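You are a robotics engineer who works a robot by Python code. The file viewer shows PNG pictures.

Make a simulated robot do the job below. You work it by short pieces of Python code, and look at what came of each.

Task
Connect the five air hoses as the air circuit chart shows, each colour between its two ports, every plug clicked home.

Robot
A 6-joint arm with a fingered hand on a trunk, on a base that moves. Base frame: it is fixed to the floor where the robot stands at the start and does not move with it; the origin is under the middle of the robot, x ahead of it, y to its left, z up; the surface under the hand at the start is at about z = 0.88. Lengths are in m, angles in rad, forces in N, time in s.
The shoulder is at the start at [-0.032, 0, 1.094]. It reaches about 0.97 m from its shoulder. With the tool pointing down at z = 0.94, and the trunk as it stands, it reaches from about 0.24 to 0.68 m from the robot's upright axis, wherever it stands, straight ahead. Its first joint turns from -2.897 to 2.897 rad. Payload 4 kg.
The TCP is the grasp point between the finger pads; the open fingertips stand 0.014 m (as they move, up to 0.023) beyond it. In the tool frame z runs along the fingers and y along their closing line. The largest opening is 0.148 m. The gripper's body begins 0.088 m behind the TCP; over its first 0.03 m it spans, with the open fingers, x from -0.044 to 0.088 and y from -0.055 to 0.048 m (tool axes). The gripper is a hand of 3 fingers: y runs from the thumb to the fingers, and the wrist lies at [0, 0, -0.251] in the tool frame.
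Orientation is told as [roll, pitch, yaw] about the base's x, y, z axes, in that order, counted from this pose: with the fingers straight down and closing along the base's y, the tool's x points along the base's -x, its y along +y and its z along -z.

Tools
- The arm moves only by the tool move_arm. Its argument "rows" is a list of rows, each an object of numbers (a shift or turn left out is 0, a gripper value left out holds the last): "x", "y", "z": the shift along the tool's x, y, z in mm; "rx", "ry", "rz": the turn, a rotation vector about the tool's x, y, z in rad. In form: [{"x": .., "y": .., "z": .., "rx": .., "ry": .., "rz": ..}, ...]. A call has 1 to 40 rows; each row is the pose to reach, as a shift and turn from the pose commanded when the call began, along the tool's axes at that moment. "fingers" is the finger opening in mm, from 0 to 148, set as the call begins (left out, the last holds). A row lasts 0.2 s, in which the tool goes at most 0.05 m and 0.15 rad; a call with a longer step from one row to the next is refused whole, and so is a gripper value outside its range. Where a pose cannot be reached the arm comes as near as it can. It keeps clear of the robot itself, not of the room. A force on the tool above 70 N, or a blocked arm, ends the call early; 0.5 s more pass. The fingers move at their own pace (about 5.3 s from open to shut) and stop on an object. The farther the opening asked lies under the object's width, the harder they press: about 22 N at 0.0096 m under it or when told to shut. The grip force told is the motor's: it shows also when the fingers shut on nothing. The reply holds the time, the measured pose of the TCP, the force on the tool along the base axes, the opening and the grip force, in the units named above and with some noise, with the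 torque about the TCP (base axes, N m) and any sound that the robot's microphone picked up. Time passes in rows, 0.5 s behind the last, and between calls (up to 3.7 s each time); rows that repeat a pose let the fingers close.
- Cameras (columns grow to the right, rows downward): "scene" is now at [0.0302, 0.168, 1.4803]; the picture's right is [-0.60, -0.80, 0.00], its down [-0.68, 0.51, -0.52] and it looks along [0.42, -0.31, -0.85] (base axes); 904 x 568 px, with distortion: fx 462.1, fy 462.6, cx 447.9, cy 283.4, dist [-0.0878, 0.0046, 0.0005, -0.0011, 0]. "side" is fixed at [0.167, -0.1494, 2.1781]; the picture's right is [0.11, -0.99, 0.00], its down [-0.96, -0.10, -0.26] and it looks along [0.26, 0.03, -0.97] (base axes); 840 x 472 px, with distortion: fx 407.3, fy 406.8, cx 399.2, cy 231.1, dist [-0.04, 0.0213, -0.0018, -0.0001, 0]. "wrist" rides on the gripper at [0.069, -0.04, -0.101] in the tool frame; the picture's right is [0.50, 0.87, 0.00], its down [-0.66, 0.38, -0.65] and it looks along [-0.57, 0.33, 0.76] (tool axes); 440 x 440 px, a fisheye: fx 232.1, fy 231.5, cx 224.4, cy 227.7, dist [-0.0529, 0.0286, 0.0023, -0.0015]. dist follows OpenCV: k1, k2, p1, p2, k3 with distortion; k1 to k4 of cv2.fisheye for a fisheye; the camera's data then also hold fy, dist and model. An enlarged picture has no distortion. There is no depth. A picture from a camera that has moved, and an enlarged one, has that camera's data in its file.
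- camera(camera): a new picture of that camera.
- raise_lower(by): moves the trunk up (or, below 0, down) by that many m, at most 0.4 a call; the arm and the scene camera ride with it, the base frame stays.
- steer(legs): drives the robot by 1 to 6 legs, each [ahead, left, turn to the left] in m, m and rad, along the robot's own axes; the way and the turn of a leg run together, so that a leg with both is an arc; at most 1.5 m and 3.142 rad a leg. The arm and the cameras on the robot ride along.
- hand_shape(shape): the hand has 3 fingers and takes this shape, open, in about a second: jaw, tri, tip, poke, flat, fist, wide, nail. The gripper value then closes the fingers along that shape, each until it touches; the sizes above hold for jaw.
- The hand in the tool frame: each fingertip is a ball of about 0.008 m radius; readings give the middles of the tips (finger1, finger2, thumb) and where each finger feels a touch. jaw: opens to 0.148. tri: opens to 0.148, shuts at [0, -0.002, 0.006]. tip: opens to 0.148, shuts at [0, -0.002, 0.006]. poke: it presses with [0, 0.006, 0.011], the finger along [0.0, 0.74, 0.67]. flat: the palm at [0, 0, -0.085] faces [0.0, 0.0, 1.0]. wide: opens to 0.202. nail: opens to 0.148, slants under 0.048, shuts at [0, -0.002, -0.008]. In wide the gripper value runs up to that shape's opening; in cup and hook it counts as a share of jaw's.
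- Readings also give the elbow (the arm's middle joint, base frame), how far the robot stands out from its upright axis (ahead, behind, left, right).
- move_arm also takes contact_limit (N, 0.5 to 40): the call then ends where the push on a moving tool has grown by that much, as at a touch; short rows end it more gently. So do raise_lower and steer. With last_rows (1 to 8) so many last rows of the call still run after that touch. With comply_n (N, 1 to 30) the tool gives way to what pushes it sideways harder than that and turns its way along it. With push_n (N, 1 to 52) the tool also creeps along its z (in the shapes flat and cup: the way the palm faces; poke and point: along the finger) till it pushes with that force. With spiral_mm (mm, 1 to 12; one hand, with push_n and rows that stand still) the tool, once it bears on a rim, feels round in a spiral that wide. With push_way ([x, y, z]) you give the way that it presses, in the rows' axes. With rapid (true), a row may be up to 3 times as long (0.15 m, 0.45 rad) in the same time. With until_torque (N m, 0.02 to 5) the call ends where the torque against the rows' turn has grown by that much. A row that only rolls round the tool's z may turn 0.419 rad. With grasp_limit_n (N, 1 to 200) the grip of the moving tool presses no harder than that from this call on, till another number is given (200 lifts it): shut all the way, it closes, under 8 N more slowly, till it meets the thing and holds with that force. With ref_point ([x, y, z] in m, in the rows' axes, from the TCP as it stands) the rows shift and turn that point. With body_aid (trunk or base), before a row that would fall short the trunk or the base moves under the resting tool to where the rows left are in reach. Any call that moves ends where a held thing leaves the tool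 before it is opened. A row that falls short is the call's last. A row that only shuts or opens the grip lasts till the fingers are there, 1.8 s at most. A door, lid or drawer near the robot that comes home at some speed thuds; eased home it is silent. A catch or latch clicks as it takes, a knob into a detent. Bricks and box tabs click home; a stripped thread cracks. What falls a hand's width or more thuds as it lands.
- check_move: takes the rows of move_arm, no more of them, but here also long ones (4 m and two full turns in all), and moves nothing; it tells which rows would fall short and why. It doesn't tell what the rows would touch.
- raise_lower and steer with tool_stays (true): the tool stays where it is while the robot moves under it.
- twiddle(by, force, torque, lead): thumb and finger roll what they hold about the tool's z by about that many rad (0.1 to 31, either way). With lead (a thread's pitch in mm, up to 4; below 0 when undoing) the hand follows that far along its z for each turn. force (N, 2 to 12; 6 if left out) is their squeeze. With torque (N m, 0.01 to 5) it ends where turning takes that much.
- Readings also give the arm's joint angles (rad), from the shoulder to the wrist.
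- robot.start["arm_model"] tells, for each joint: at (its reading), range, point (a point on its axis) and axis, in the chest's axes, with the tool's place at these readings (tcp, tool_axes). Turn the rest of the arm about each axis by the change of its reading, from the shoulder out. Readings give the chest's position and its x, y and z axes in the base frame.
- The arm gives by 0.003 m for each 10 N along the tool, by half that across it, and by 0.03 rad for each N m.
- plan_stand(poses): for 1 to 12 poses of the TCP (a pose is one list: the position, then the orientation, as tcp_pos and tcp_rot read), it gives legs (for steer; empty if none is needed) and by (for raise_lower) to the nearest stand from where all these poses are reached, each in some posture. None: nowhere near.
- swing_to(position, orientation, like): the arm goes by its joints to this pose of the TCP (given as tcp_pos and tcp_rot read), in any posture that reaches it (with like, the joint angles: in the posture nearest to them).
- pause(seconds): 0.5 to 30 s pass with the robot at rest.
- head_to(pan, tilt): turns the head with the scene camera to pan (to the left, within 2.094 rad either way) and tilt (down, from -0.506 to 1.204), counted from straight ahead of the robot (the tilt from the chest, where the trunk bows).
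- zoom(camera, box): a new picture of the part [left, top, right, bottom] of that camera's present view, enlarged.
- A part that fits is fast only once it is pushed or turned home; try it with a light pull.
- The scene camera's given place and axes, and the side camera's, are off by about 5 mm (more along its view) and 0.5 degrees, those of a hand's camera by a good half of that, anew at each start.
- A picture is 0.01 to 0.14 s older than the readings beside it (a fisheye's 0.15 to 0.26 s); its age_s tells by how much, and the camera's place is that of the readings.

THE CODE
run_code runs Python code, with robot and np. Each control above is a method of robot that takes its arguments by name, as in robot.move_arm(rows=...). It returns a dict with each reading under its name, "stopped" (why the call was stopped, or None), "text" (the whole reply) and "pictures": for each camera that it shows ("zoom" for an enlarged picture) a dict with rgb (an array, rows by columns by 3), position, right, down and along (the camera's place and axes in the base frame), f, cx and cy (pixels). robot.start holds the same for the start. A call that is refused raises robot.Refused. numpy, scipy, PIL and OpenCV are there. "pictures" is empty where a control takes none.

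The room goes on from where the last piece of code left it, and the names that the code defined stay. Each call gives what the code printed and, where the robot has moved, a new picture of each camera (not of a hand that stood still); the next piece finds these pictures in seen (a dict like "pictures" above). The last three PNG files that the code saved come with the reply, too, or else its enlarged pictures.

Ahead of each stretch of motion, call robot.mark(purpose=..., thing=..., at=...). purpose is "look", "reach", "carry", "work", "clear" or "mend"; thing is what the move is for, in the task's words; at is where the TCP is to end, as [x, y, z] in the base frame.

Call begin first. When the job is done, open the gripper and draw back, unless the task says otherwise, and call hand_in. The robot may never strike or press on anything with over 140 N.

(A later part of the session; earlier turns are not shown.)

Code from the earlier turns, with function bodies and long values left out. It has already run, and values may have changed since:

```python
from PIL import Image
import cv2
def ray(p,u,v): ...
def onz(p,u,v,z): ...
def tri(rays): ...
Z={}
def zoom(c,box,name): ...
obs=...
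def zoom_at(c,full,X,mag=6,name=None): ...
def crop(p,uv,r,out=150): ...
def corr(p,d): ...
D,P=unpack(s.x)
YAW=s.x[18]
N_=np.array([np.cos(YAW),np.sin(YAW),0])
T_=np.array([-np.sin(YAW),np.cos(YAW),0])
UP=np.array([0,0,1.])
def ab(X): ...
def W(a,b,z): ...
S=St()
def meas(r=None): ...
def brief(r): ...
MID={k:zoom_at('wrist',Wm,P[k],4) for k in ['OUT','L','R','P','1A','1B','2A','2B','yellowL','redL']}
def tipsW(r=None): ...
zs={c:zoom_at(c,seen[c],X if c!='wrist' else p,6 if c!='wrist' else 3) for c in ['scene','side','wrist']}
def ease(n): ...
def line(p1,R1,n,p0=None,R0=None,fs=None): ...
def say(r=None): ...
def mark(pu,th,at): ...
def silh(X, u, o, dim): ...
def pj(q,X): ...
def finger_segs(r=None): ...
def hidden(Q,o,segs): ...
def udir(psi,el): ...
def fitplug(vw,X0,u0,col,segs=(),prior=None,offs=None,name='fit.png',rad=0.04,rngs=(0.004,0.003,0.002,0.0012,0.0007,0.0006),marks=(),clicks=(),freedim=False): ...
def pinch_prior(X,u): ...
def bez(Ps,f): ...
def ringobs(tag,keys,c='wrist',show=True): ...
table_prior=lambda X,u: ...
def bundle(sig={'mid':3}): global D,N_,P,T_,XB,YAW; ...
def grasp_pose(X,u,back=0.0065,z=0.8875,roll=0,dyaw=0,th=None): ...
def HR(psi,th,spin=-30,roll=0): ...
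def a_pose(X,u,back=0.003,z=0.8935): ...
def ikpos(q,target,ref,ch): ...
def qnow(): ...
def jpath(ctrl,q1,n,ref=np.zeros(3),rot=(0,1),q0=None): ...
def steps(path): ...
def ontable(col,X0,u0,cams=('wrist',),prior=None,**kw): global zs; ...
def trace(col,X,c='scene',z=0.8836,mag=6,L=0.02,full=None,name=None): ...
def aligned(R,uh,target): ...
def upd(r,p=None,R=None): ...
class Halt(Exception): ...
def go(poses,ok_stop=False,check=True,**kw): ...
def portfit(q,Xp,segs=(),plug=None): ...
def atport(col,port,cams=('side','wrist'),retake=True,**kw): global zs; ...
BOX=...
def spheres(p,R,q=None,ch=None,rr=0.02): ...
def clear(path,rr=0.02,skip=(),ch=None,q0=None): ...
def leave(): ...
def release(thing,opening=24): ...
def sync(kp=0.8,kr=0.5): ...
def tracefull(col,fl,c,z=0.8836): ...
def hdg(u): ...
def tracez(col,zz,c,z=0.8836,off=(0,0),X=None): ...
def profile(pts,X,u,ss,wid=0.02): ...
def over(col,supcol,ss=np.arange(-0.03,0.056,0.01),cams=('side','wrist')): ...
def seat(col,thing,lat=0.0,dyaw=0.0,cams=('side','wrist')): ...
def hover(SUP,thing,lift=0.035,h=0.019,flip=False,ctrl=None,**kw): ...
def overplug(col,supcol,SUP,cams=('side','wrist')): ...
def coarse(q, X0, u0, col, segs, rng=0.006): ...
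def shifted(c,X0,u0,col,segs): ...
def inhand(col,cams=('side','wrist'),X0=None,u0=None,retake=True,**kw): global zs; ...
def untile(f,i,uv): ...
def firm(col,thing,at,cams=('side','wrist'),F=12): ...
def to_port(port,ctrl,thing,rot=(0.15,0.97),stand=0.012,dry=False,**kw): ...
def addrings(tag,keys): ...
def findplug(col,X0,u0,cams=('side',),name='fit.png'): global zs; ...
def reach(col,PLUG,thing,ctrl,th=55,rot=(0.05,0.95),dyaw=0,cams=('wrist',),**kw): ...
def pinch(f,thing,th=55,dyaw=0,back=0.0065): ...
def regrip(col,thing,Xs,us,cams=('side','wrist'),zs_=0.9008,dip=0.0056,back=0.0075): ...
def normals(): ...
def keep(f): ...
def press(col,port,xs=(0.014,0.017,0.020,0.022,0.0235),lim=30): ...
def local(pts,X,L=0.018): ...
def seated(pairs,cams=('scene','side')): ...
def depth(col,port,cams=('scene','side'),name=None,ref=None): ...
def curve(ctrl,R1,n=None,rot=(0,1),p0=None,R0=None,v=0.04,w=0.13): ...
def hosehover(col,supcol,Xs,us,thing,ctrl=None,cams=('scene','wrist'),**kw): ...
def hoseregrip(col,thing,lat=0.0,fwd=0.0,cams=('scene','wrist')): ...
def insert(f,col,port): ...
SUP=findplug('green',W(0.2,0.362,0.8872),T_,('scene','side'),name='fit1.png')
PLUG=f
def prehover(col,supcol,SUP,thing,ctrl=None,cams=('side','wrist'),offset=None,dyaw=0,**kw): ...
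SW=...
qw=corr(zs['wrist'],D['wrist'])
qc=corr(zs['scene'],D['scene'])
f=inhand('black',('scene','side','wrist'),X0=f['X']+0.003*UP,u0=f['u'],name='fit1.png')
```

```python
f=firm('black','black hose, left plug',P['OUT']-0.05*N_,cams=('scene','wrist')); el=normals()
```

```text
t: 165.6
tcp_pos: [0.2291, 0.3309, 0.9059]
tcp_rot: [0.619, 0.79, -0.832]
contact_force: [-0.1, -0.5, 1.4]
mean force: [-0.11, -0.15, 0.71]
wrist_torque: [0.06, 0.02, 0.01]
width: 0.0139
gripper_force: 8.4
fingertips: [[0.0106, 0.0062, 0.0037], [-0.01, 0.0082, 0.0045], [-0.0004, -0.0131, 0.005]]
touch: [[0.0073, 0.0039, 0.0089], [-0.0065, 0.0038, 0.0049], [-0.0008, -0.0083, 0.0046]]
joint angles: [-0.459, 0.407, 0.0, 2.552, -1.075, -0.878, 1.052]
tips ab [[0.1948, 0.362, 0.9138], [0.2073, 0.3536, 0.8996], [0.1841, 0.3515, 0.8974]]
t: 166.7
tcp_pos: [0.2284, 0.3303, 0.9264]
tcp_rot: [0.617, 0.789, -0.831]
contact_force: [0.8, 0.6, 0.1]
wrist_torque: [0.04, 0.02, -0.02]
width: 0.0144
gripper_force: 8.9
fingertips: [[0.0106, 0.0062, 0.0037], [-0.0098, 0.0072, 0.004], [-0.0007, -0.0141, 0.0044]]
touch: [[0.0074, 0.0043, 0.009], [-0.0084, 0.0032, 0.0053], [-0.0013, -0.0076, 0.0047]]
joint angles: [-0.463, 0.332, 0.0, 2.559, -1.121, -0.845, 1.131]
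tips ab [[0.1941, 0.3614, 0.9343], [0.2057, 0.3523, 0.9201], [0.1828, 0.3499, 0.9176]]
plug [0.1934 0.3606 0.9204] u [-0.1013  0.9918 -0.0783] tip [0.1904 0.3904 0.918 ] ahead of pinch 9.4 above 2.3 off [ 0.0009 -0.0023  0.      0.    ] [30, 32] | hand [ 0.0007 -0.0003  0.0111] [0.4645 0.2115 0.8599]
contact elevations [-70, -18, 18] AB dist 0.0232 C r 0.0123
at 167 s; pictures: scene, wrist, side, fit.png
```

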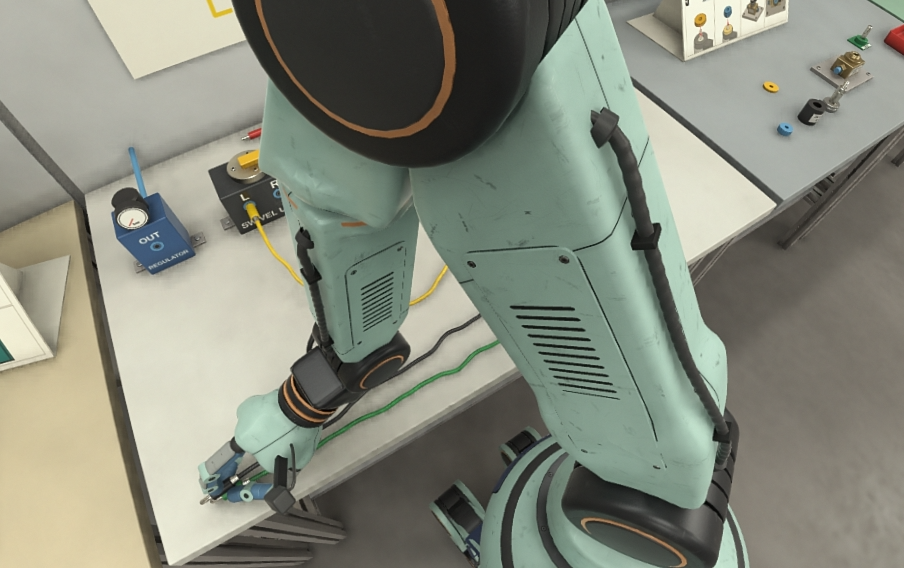

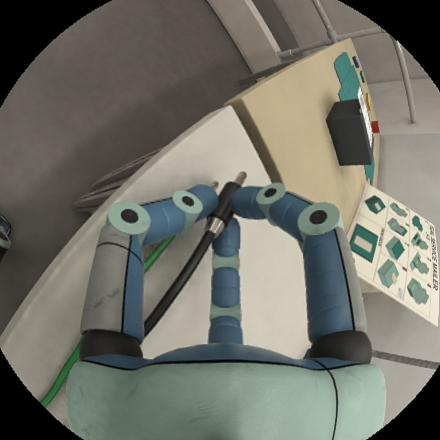

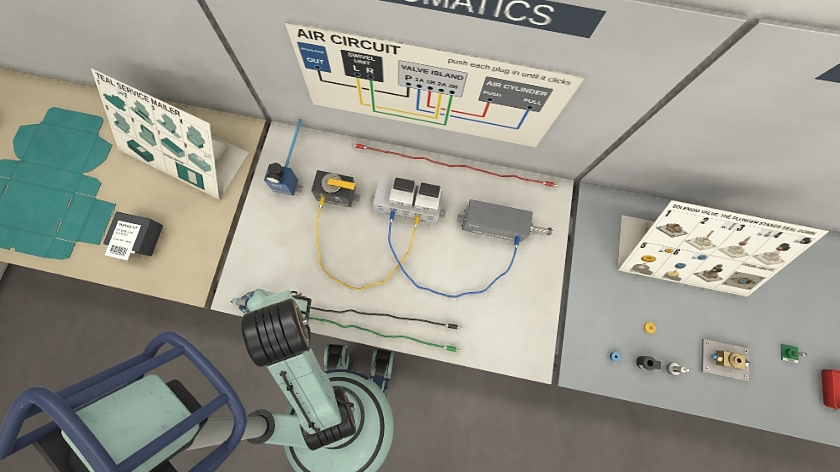

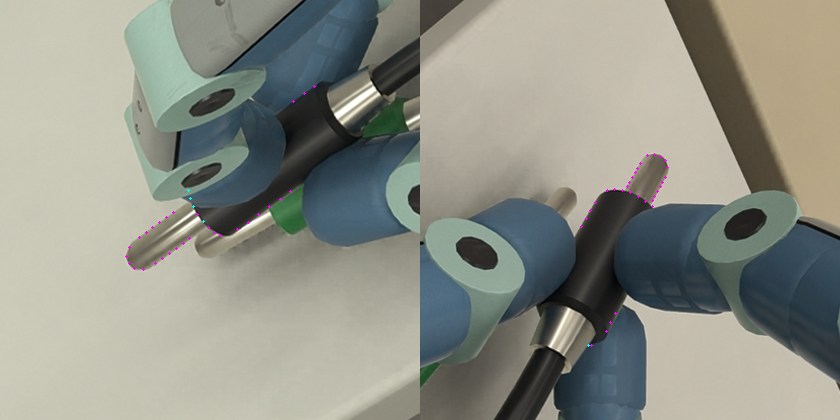

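```python
sync()
to_port('OUT',[S.p+0.025*UP+0.06*N_,W(0.40,0.39,0.955),W(0.47,0.355,0.945)],'black hose, left plug',v=0.035,rot=(0.15,0.98))
normals(); f=inhand('black',name=None); f=atport('black','OUT',cams=('side','wrist')); keep(f)
```

```text
sync mm [-1.1 -0.1  1.6] [ 0.002 -0.001  0.001]
clear {'table': (0.0293, 'f20', 0)} steps [0.023 0.125] 
 q min [-0.71  0.32  0.    1.86 -1.29 -0.84  0.41] max [-0.38  0.62  0.    2.55  1.21 -0.64  1.36]
t: 172.8
tcp_pos: [0.5552, 0.2884, 0.9387]
tcp_rot: [0.701, 0.843, -2.441]
contact_force: [-0.3, 0.5, 0.0]
wrist_torque: [0.0, -0.01, 0.08]
width: 0.0145
gripper_force: 12.7
fingertips: [[0.0105, 0.005, 0.0043], [-0.0098, 0.0072, 0.004], [-0.0007, -0.0125, 0.0051]]
touch: [[0.0057, 0.0039, 0.0075], [-0.0073, 0.003, 0.0039], [-0.0008, -0.0075, 0.0044]]
joint angles: [-0.71, 0.621, 0.0, 1.861, 1.21, -0.838, 0.41]
tips ab [[0.5336, 0.3424, 0.9465], [0.5244, 0.3308, 0.9324], [0.5253, 0.3524, 0.9302]]
sync mm [ 1.4  0.3 -1.4] [0.002 0.001 0.001]
contact elevations [-75, 1, 29] AB dist 0.0217 C r 0.0116
plug [0.5329 0.341  0.9327] u [ 0.9987  0.0121 -0.0495] tip [0.563  0.3414 0.9312] ahead of pinch 8.0 above 1.8 off [-0.0012 -0.001   0.      0.    ] [32, 17] | hand [-0.0007  0.0002  0.0108] [0.4318 0.1802 0.8838]
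side ring offset mm [ 0.39 -0.05  0.16] 46
wrist ring offset mm [-0.83  1.03 -0.1 ] 60
tip-port mm [-11.6   0.8  -1.8] u [ 0.9969  0.0257 -0.0745] sd [0.0001 0.0001 0.0002 0.004  0.0057] [31, 27] off [-0. -0.  0.  0.]
hand [0.0015 0.0005 0.0094] [0.4188 0.1573 0.8943]
at 173 s; pictures: scene, wrist, side, fit.png
```

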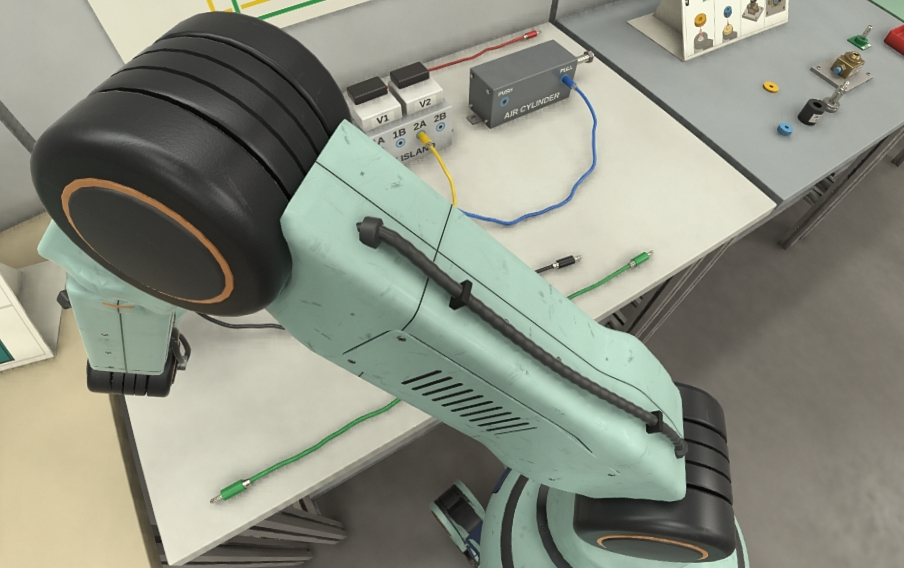

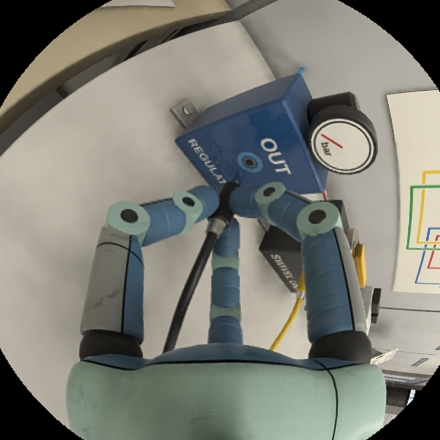

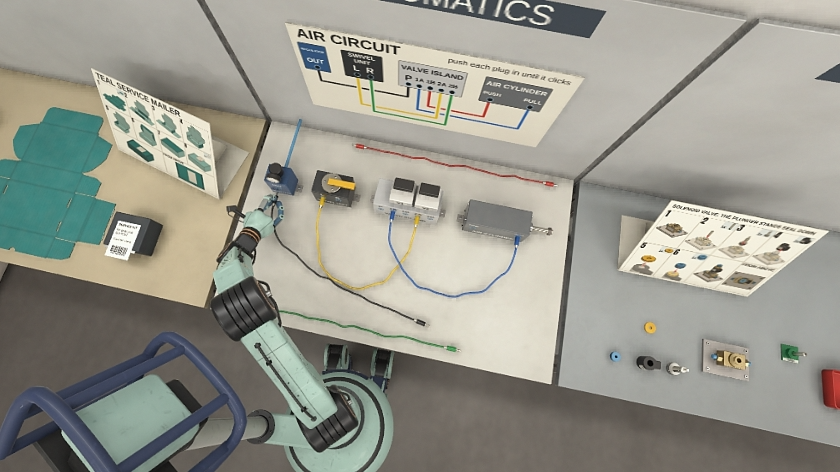

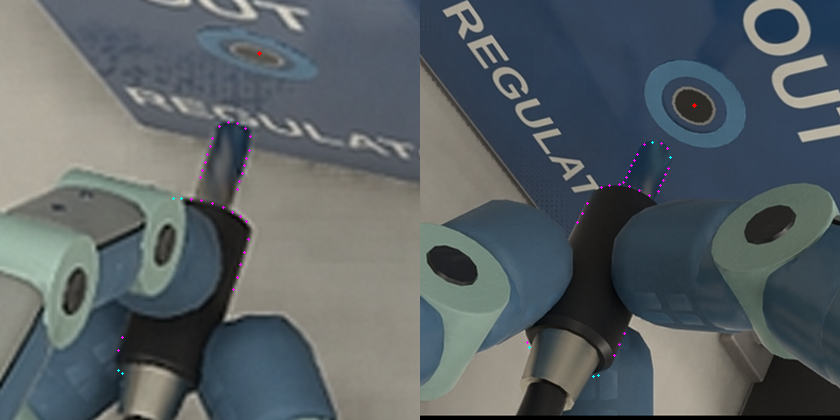

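```python
f['tip']=f['tip']-0.0003*T_-0.0005*UP
insert(f,'black','OUT')
PLUG=findplug('black',onz(corr(seen['scene'],D['scene']),563,264,0.8872),-T_,('side',),name='fit0.png')
SUP=findplug('green',W(0.197,-0.302,0.8872),-T_,('side','scene'),name=None)
zoom('side',[230,160,560,380],'hose')
```

```text
entered [-4.2, 0.4, -1.2] None depth 0.004938052853989815
t: 176.5
tcp_pos: [0.5849, 0.287, 0.939]
tcp_rot: [0.782, 0.891, -2.4]
contact_force: [-17.6, -0.3, 0.5]
wrist_torque: [-0.03, -0.06, 0.0]
width: 0.0153
gripper_force: 21.9
fingertips: [[0.009, 0.0065, 0.0034], [-0.0125, 0.0058, 0.0049], [-0.0008, -0.0119, 0.004]]
touch: [[0.0064, 0.0041, 0.01], [-0.0087, 0.0028, 0.0042], [-0.0003, -0.008, 0.0035]]
joint angles: [-0.682, 0.686, 0.0, 1.778, 1.164, -0.881, 0.431]
heard: snap
tips ab [[0.5615, 0.3418, 0.9474], [0.5537, 0.3322, 0.9297], [0.5549, 0.3534, 0.9313]]
depth 0.018679661196612823
pull [ 6.2883 -0.5806 -0.7   ] depth 0.015375518408130276 None
on table [ 0.2555 -0.1782  0.8872] [-0.1932 -0.9811 -0.007 ] [-0.0001 -0.0001] [50]
on table [ 0.1964 -0.3011  0.8872] [-0.0074 -0.9999  0.0114] [ 0.0009  0.0004 -0.0008  0.0005] [50, 48]
at 178 s; pictures: scene, wrist, side, fit0.png, hose.png
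```

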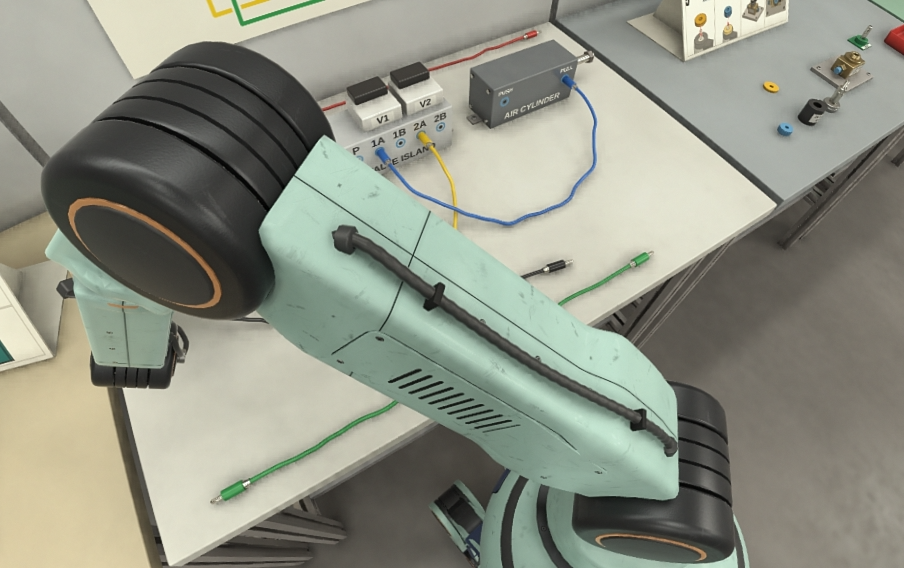

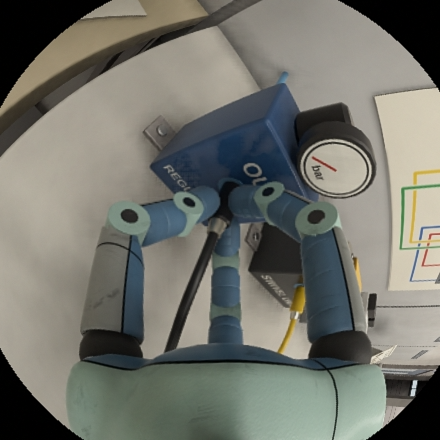

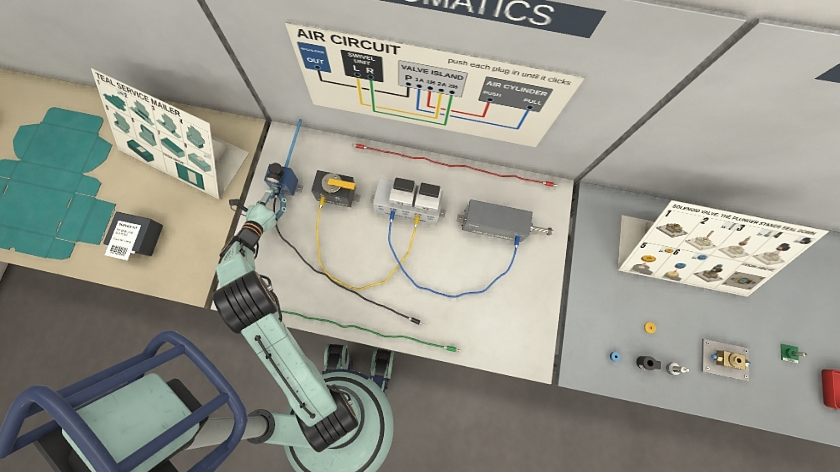

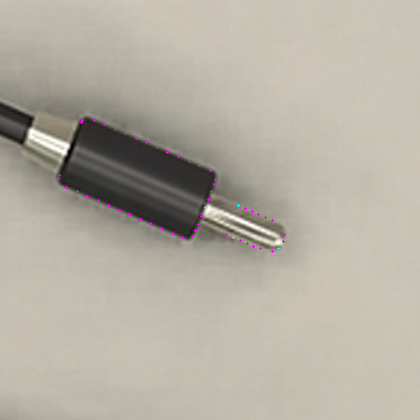

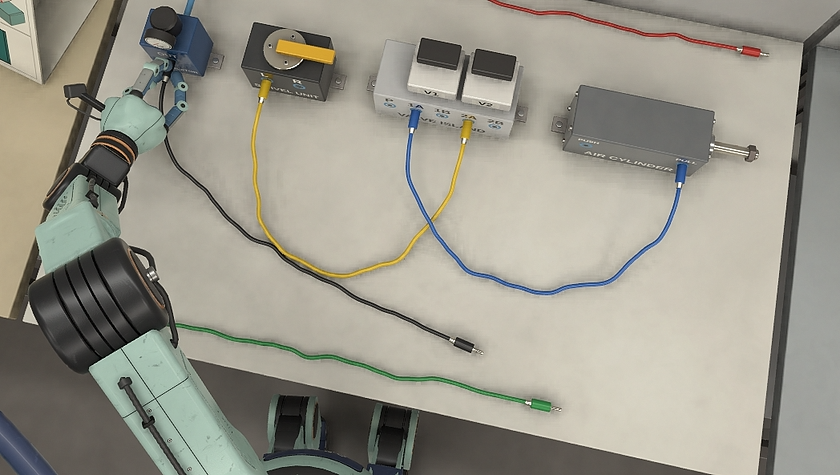

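```python
py=trace('yellow',W(0.335,-0.01,0.884),c='side')
A=np.array([ab(x) for x in py[::5]]); k=(A[:,1]>-0.09)&(A[:,1]<0.12)&(A[:,0]<0.41); co=np.polyfit(A[k,1],A[k,0],2)
for b in np.arange(-0.05,0.06,0.01):
    X,u=local(py,W(np.polyval(co,b),b,0.8836),0.014); print(ab(X),hdg(-u),round((ab(X)[0]-np.polyval(co,ab(X)[1]))*1000,1))
r=release('black hose plug in port OUT'); sync()
f=reach('black',PLUG,'black hose, right plug',[S.p+0.03*UP-0.04*N_,W(0.49,0.05,1.0),W(0.42,-0.17,0.99)],th=53,rot=(0.05,0.72),cams=('wrist',))
depth('black','OUT')
```

```text
[ 0.3534 -0.0524  0.8836] -55.7 -7.1
[ 0.347  -0.0408  0.8836] -65.7 -3.0
[ 0.3415 -0.0302  0.8836] -60.1 0.0
[ 0.3353 -0.0193  0.8836] -60.0 1.3
[ 0.3294 -0.0092  0.8836] -59.8 1.3
[0.3239 0.0002 0.8836] -59.4 0.4
[0.3193 0.0098 0.8836] -69.1 -0.4
[0.3164 0.0201 0.8836] -80.0 -0.3
[0.3152 0.0301 0.8836] -86.4 0.4
[0.3152 0.0402 0.8836] -92.7 1.2
[0.3162 0.0497 0.8836] -99.5 2.1
sync mm [-0.1 -0.1  1.3] [0.006 0.    0.001]
clear {'reg': (0.0187, 'f10', 0), 'table': (0.0082, 'thumb0', 31)} steps [0.036 0.128] 
 q min [-0.72  0.33  0.    1.84  1.22 -1.18  0.38] max [ 0.01  0.59  0.    2.41  2.14 -0.89  0.84]
t: 185.7
tcp_pos: [0.2358, -0.1941, 0.9066]
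tcp_rot: [0.583, 0.768, 2.04]
contact_force: [-0.4, -0.2, 0.1]
wrist_torque: [0.04, 0.04, 0.02]
width: 0.0239
gripper_force: 0.0
fingertips: [[0.0172, 0.0106, 0.0061], [-0.0172, 0.0101, 0.0063], [0.0, -0.0197, 0.0064]]
joint angles: [0.009, 0.396, 0.0, 2.417, 1.969, -0.981, 0.853]
tips ab [[0.2499, -0.1864, 0.9191], [0.237, -0.1656, 0.8949], [0.2708, -0.1723, 0.895]]
sync mm [-2.8  1.9 -2.2] [0.001 0.003 0.004]
on table [ 0.2551 -0.1777  0.8871] [-0.1817 -0.9834  0.0039] [-0. -0.] [31]
OUT gap mm 0.5 [-14.2  -0.2   0. ] [30, 34]
at 186 s; pictures: scene, wrist, side, fit.png
```

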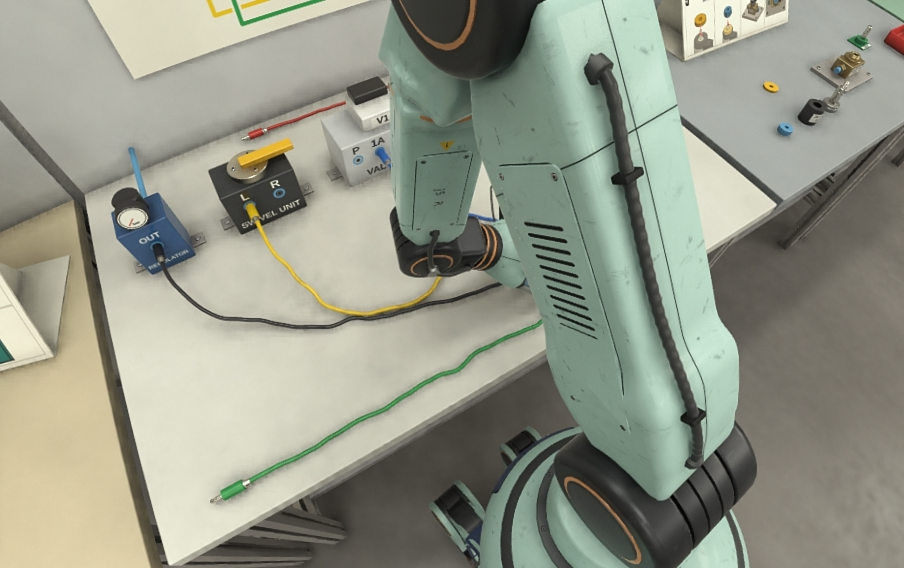

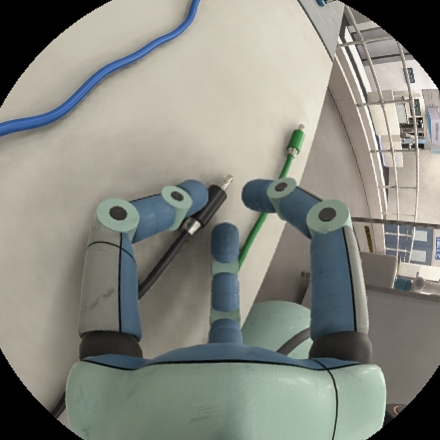

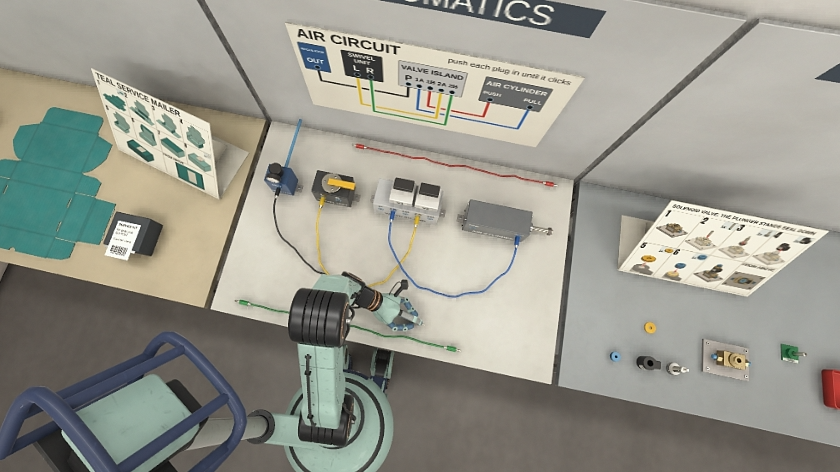

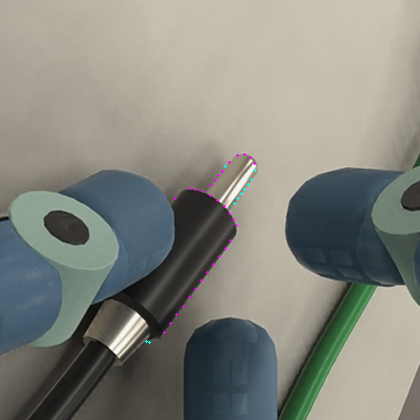

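```python
PLUG=f
pinch(PLUG,'black hose, right plug',th=53,back=0.006)
Xs,us=local(py,W(0.3345,-0.018,0.8836)); us=-us
f=hosehover('black','yellow',Xs,us,'black hose, right plug',ctrl=[S.p+0.035*UP,W(0.30,-0.13,0.93)],cams=('scene','side','wrist'),rot=(0.1,1),v=0.025)
```

```text
down [1.3, 1.4, 7.0] [[0.2554, -0.1876, 0.9118], [0.2424, -0.1675, 0.8892], [0.2746, -0.1723, 0.8894]]
t: 187.6
tcp_pos: [0.2396, -0.1968, 0.898]
tcp_rot: [0.584, 0.761, 2.054]
contact_force: [1.2, -0.2, 4.0]
mean force: [1.47, 1.03, 6.57]
wrist_torque: [0.0, -0.04, 0.01]
width: 0.0159
gripper_force: 3.0
fingertips: [[0.0127, 0.0084, 0.0046], [-0.0141, 0.0086, 0.0059], [0.0, -0.0142, 0.006]]
touch: [-, [-0.0117, 0.003, 0.007], [-0.0052, -0.014, 0.0124]]
joint angles: [0.014, 0.426, 0.0, 2.409, 1.943, -0.97, 0.871]
tips ab [[0.2547, -0.1846, 0.9073], [0.2436, -0.1694, 0.8881], [0.2699, -0.1748, 0.8887]]
clear {'table': (0.0044, 'f20', 0)} steps [0.026 0.097] 
 q min [-0.47  0.36  0.    2.36  1.69 -1.06  0.78] max [ 0.01  0.41  0.    2.46  2.02 -0.98  0.9 ]
t: 190.5
tcp_pos: [0.3296, -0.0463, 0.9124]
tcp_rot: [0.622, 0.786, 2.783]
contact_force: [-0.4, 0.3, -1.2]
wrist_torque: [-0.02, 0.0, 0.02]
width: 0.0148
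gripper_force: 2.9
fingertips: [[0.0101, 0.0062, 0.003], [-0.0134, 0.0084, 0.0059], [0.0, -0.0142, 0.006]]
touch: [-, [-0.011, 0.0021, 0.0069], [-0.0039, -0.009, 0.0068]]
joint angles: [-0.469, 0.405, 0.0, 2.461, 1.691, -1.04, 0.892]
tips ab [[0.3369, -0.0216, 0.9204], [0.3207, -0.0209, 0.903], [0.3436, -0.0081, 0.9031]]
sync mm [ 1.5 -1.3  1. ] [-0.004 -0.004  0.   ]
contact elevations [None, -12, -9] AB dist 0.0263 C r 0.0119
plug [ 0.3351 -0.0201  0.9009] u [ 0.3942 -0.9113  0.1189] tip [ 0.347  -0.0475  0.9045] ahead of pinch 6.0 above -2.9 off [-0.0028  0.0011 -0.0007  0.     -0.     -0.    ] [5, 18, 12] | hand [-0.0052 -0.0018  0.0123] [0.5186 0.4291 0.7396]
scene []
side [(-30.0, -5.3, 2.0), (20.0, 0.4, 1.5), (30.0, 2.3, 5.4), (40.0, 3.4, 6.1), (50.0, 7.8, 7.4)]
wrist [(-30.0, -2.6, 6.4), (-20.0, -6.7, 5.4), (-10.0, -7.6, 1.0), (20.0, 1.0, 6.1), (30.0, 0.7, 6.0), (40.0, 0.9, 6.4), (50.0, 3.1, 7.4)]
at 190 s; pictures: scene, wrist, side, fit.png
```

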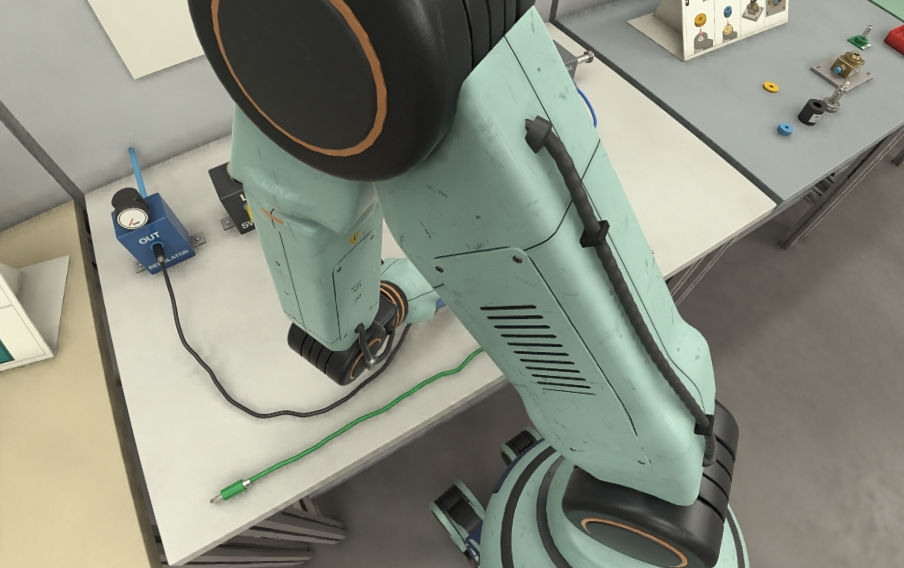

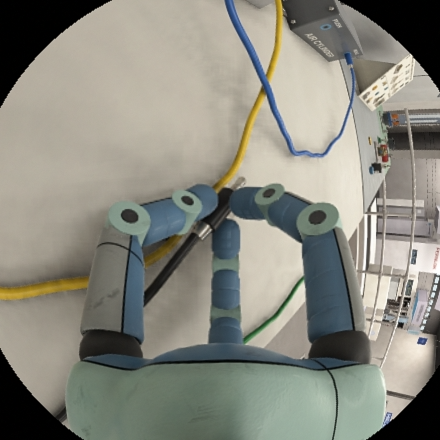

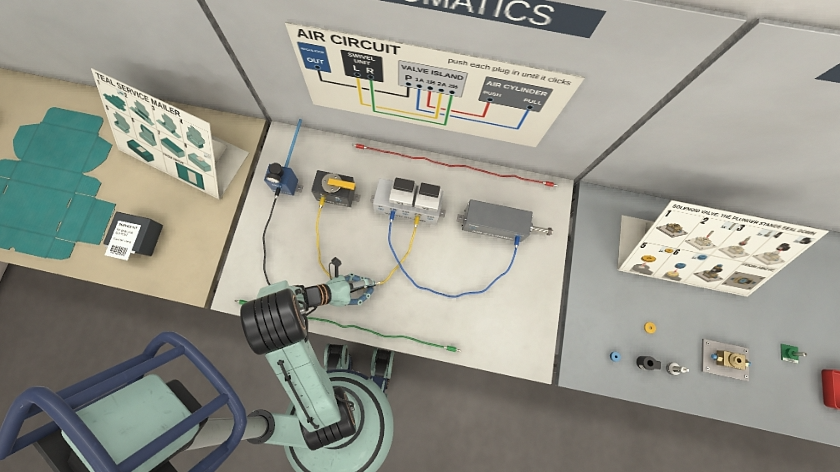

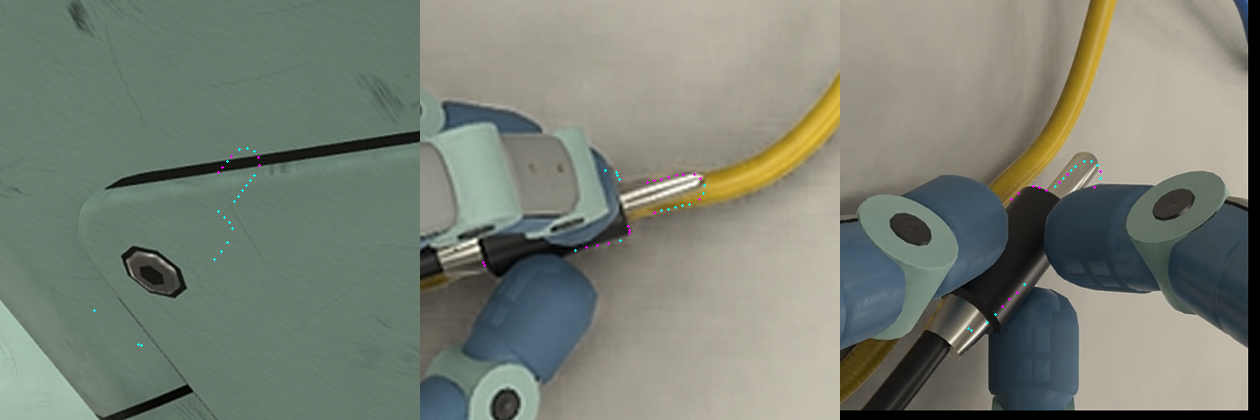

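```python
def under(supcol,cams=('side','wrist')):
    t=tipsW(); m=(t[1]+t[2])/2; u=meas()[1][:,2]*[1,1,0]; u/=np.linalg.norm(u)
    for c in cams: print(c,'rel. pinch',profile(tracez(supcol,zs[c],c),m,u,np.arange(-0.04,0.056,0.01)))
S.Xh=np.array([-0.0045,-0.0025,0.0095]); S.uh=np.array([0.5,0.31,0.808])
f=inhand('black'); under('yellow')
```

```text
plug [ 0.3352 -0.0196  0.9013] u [ 0.3855 -0.9142  0.1246] tip [ 0.3468 -0.0472  0.905 ] ahead of pinch 5.7 above -2.5 off [-0.0004  0.0001 -0.     -0.    ] [19, 12] | hand [-0.0049 -0.002   0.0119] [0.5173 0.4387 0.7348]
side rel. pinch [(-30.0, -1.6, 1.4), (-20.0, -1.9, 2.2), (30.0, -2.1, 2.2), (40.0, -1.4, 5.8), (50.0, -0.0, 6.3)]
wrist rel. pinch [(-30.0, 1.5, 6.3), (-20.0, -0.0, 6.1), (-10.0, -7.2, 0.8), (0.0, -6.3, 0.5), (30.0, -1.8, 6.1), (40.0, -3.3, 6.1), (50.0, -3.5, 6.6)]
at 190 s; pictures: fit.png
```

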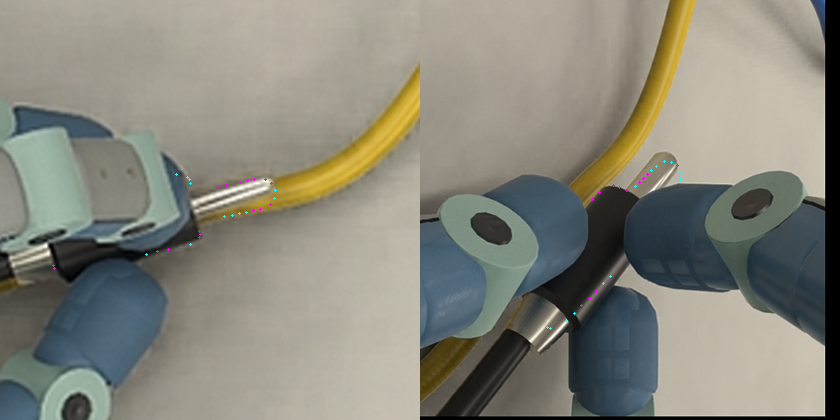

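```python
def hoseregrip(col,thing,lat=0.0,fwd=0.0,cams=('side','wrist')):
    t=tipsW(); m=(t[1]+t[2])/2; p,R=meas(); u=R[:,2]*[1,1,0]; u/=np.linalg.norm(u); l=np.cross(UP,u)
    p2=S.p+lat*l+(0.8935-m[2])*UP; p3=p2+fwd*u; p3[2]=0.8943
    mark('work',thing,p3)
    r=go(line(p2,S.R,3,fs=[0.45,0.85,1])); e=(meas()[0]-p)@l-lat; print('rest',r['contact_force'],r['gripper_force'],'lateral drift',round(e*1000,1))
    p3-=0.7*e*l
    r=go(line(p3,S.R,4,fs=[0.35,0.7,0.93,1]),fingers=17,ok_stop=True); say()
    p,R=meas(); return inhand(col,cams,X0=p+R@np.array([0.0,0.0005,0.0115]),u0=R@np.array([0.497,0.287,0.819]),name='fit1.png')
f=hoseregrip('black','black hose, right plug',lat=-0.0015,fwd=-0.002); under('yellow')
```

```text
rest [-1.0, -0.3, 1.7] 2.9 lateral drift -1.7
t: 192.5
tcp_pos: [0.3291, -0.0453, 0.8968]
tcp_rot: [0.623, 0.793, 2.78]
contact_force: [2.3, -4.6, 11.4]
wrist_torque: [-0.03, -0.08, 0.0]
width: 0.0172
gripper_force: 0.0
fingertips: [[0.0113, 0.0057, 0.0038], [-0.0137, 0.0106, 0.0059], [-0.001, -0.0117, 0.0043]]
touch: [-, [-0.0151, 0.0071, 0.0074], [-0.0051, -0.0063, 0.005]]
joint angles: [-0.471, 0.459, 0.0, 2.454, 1.663, -1.04, 0.949]
tips ab [[0.3377, -0.0211, 0.905], [0.3186, -0.0214, 0.888], [0.3402, -0.0075, 0.8888]]
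plug [ 0.3347 -0.0223  0.8889] u [ 0.5273 -0.8195  0.2245] tip [ 0.3505 -0.047   0.8957] ahead of pinch 9.4 above -1.6 off [-0.003   0.0024  0.     -0.    ] [22, 9] | hand [-0.002   0.0018  0.0126] [0.6665 0.3234 0.6717]
side rel. pinch [(-30.0, 3.9, 1.5), (-20.0, 3.9, 1.3), (20.0, 8.5, 5.3), (30.0, 7.7, 5.6), (40.0, 6.9, 5.6), (50.0, 8.8, 6.5)]
wrist rel. pinch [(-30.0, 6.6, 6.6), (-20.0, 2.5, 11.7), (-10.0, 2.2, 7.8), (20.0, 7.8, 7.4), (30.0, 4.9, 10.6), (40.0, 4.7, 9.6), (50.0, 7.0, 7.0)]
at 192 s; pictures: scene, wrist, side, fit1.png
```

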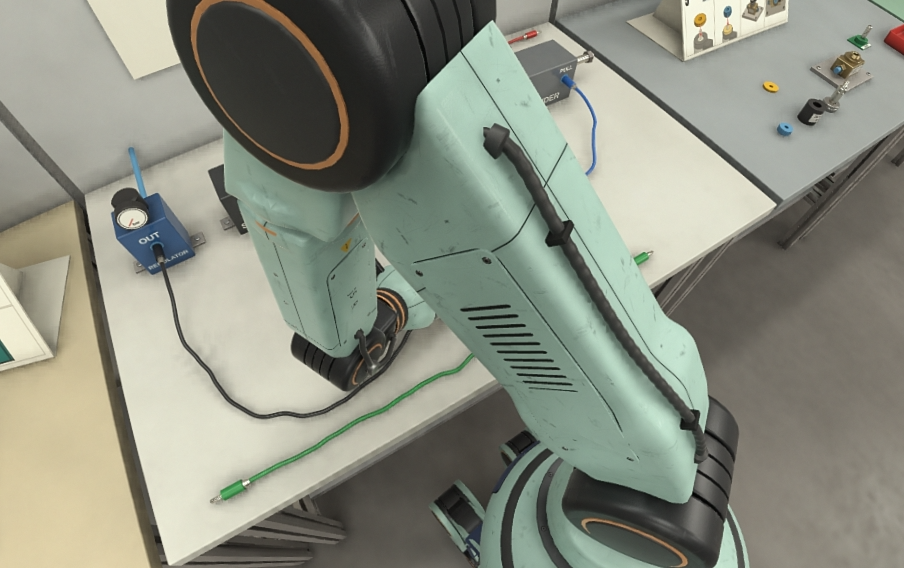

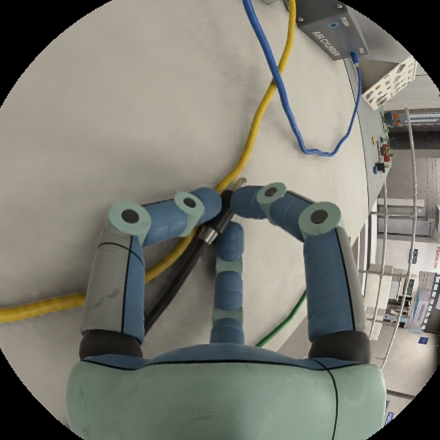

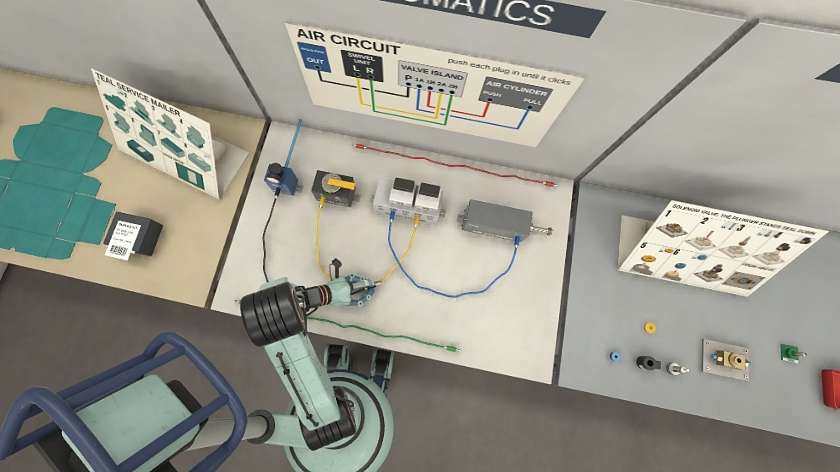

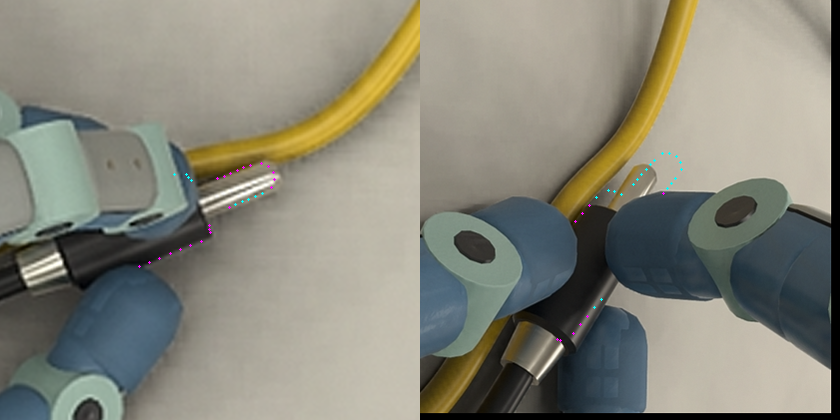

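```python
qw=corr(zs['wrist'],D['wrist'])
t1=onz(qw,*untile(f,1,(646,177)),0.8878); t0=onz(qw,*untile(f,1,(522,369)),0.8878); t=tipsW(); m=(t[1]+t[2])/2; u=(t1-t0)/np.linalg.norm(t1-t0)
print(ab(t1),ab(t0),hdg(u),np.linalg.norm(t1-t0),'ahead',((t1-m)@u-0.0272),((t0-m)@u+0.0225))
for k in ('val_FLt','val_BLt','cyl_FRt','cyl_BRt'):
    X,e=tri([ray(corr(Z[n],D['scene' if n[:2]=='sc' else 'side']),a,b) for n,a,b in obs[k]]); print(k,ab(X),np.round(e[0]*1000,1))
CV=W(0.5744,0.0268,0.968)
zc=zoom_at('side',seen['side'],CV)
tl=[]
for z,c in ((Z['sc_val'],'scene'),(zc,'side'),(MID['P'],'wrist')):
    q=corr(z,D[c]); t_,M=crop(z,pj(q,CV-0.01*T_)[0],0.04*q['f']/((CV-q['position'])@q['along']),420)
    for d in (0.04*N_,-0.04*T_,-0.04*UP):
        a,b=[M@np.r_[pj(q,x)[0],1] for x in (CV,CV+d)]; cv2.line(t_,tuple(int(v) for v in a),tuple(int(v) for v in b),(255,0,0),1)
    tl.append(t_)
Image.fromarray(np.hstack(tl)).save('corner.png')
```

```text
[ 0.3472 -0.0465  0.8878] [ 0.3204 -0.003   0.8878] -58.3 0.05110834446054206 ahead 0.009481161198232248 0.008072816737690183
val_FLt [0.5783 0.0257 0.9669] 1.0
val_BLt [0.6639 0.0255 0.968 ] 0.2
cyl_FRt [ 0.5765 -0.4681  0.9675] 0.2
cyl_BRt [ 0.6541 -0.4684  0.9681] 0.1
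at 192 s; pictures: corner.png
```

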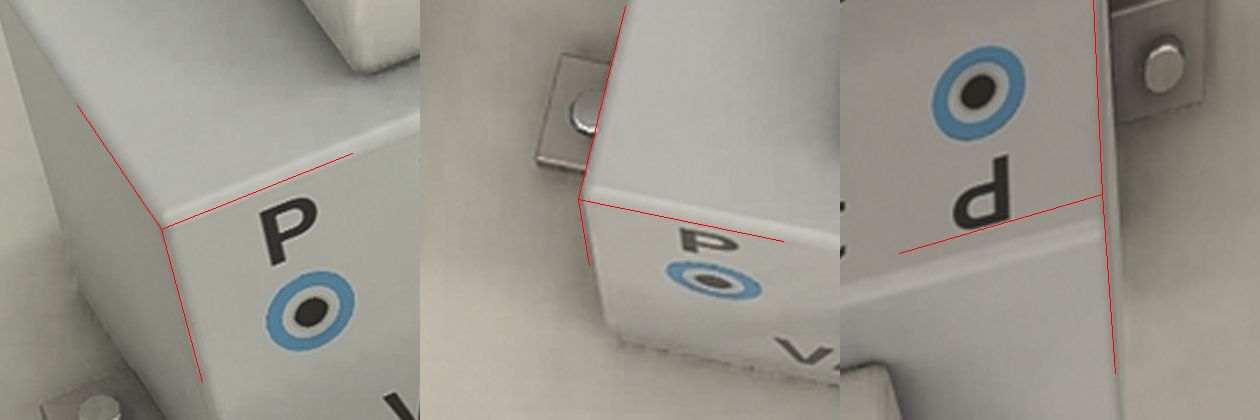

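```python
BOX['valve']=((0.5744,-0.184,0.88),(0.666,0.027,0.9705)); BOX['cyl']=((0.5744,-0.469,0.88),(0.657,-0.269,0.9705)); BOX['swivel']=((0.5744,0.106,0.88),(0.65,0.227,0.986)); BOX['lever']=((0.60,0.09,0.98),(0.63,0.18,1.0))
CV=W(0.5744,0.0268,0.9703)
mark('mend','black hose, right plug',S.p)
r=go([(S.p+0.002*UP,S.R)],fingers=12,grasp_limit_n=3); say()
r=go(line(S.p+0.02*UP,S.R,4)); say(); normals()
S.Xh=np.array([-0.004,-0.002,0.0125]); S.uh=np.array([0.5,0.295,0.814])
f=inhand('black',name='fit0.png')
def cornerpose(C,psi,behind=0.003):
    t=tipsW(); m=(t[1]+t[2])/2; p,R=meas(); g=R.T@(m-p); R1=HR(psi,55,0)
    return C-behind*udir(psi,0)+(0.0068+0.0012)*UP-R1@g,R1
def tocorner(col,C,psi,thing,ctrl,cams=('side','wrist'),h=0.010,**kw):
    p2,R1=cornerpose(C,psi); mark('carry',thing,p2)
    path=curve(list(ctrl)+[p2+(h+0.015)*UP-0.02*udir(psi,0),p2+h*UP],R1,**kw); clear(path,rr=0.015)
    r=go(path); say(); sync(); normals()
    return inhand(col,cams,marks=[C])
if S.r['gripper_force']>1.5 and 'touch' in S.r:
    sync(); f=tocorner('black',CV,YAW-np.pi/4,'black hose, right plug',[S.p+0.04*UP+0.03*N_,W(0.47,0.06,1.01)],v=0.025)
```

```text
t: 193.2
tcp_pos: [0.328, -0.0444, 0.8986]
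tcp_rot: [0.621, 0.789, 2.781]
contact_force: [0.4, -0.6, 6.8]
wrist_torque: [0.03, -0.05, 0.01]
width: 0.0155
gripper_force: 3.5
fingertips: [[0.0105, 0.0068, 0.0039], [-0.0137, 0.0106, 0.0059], [-0.0002, -0.0112, 0.0054]]
touch: [-, [-0.012, 0.0057, 0.0061], [-0.0042, -0.0055, 0.0065]]
joint angles: [-0.469, 0.454, 0.0, 2.456, 1.665, -1.037, 0.944]
tips ab [[0.3354, -0.021, 0.9066], [0.3174, -0.0206, 0.8898], [0.3397, -0.0079, 0.8908]]
t: 194.3
tcp_pos: [0.3287, -0.0446, 0.9164]
tcp_rot: [0.62, 0.783, 2.781]
contact_force: [0.0, 0.5, -0.2]
wrist_torque: [0.03, 0.0, 0.04]
width: 0.0138
gripper_force: 3.1
fingertips: [[0.0089, 0.0055, 0.0037], [-0.014, 0.01, 0.0042], [-0.0006, -0.0131, 0.0069]]
touch: [-, [-0.0111, 0.0039, 0.0061], [-0.004, -0.008, 0.0057]]
joint angles: [-0.473, 0.393, 0.0, 2.463, 1.702, -1.042, 0.878]
tips ab [[0.3358, -0.0199, 0.9228], [0.3175, -0.0191, 0.9082], [0.3418, -0.0077, 0.9066]]
contact elevations [None, -13, 4] AB dist 0.0268 C r 0.0105
plug [ 0.3332 -0.0187  0.903 ] u [ 0.4895 -0.8497  0.1959] tip [ 0.3479 -0.0443  0.9089] ahead of pinch 5.4 above -5.4 off [-0.0001 -0.0002 -0.0001 -0.    ] [22, 18] | hand [-0.007  -0.0019  0.0132] [0.629  0.3619 0.688 ]
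sync mm [ 0.5 -0.2  0.1] [-0.002 -0.005 -0.   ]
clear {'swivel': (0.0103, 'thumb2', 18), 'valve': (0.0112, 'f20', 18), 'table': (0.0211, 'thumb0', 0), 'lever': (0.0196, 'thumb2', 18)} steps [0.026 0.022] 
 q min [-0.47  0.32  0.    1.84  1.7  -1.06  0.16] max [-0.28  0.45  0.    2.45  1.78 -0.9   0.86]
t: 198.3
tcp_pos: [0.5723, -0.0249, 0.9977]
tcp_rot: [0.618, 0.793, 3.047]
contact_force: [0.0, -0.3, -0.5]
wrist_torque: [0.01, -0.01, 0.02]
width: 0.0137
gripper_force: 3.0
fingertips: [[0.0089, 0.0055, 0.0037], [-0.014, 0.01, 0.0042], [-0.0006, -0.0131, 0.0069]]
touch: [[0.0074, 0.005, 0.0125], [-0.0102, 0.0042, 0.0062], [-0.0046, -0.0083, 0.0071]]
joint angles: [-0.281, 0.443, 0.0, 1.852, 1.689, -0.894, 0.175]
tips ab [[0.5781, 0.0253, 1.0042], [0.5605, 0.0212, 0.9894], [0.5809, 0.0386, 0.988]]
sync mm [-1.6  1.   0.4] [0.003 0.004 0.002]
contact elevations [-45, -6, -9] AB dist 0.0268 C r 0.0105
plug [0.5776 0.0235 0.9836] u [ 0.6623 -0.73    0.1688] tip [0.5975 0.0015 0.9886] ahead of pinch 8.4 above -6.6 off [-0.0024 -0.002  -0.0001 -0.0001] [14, 14] | hand [-0.0062 -0.0012  0.0162] [0.5827 0.394  0.7108]
at 199 s; pictures: scene, wrist, side, fit0.png, fit.png
```

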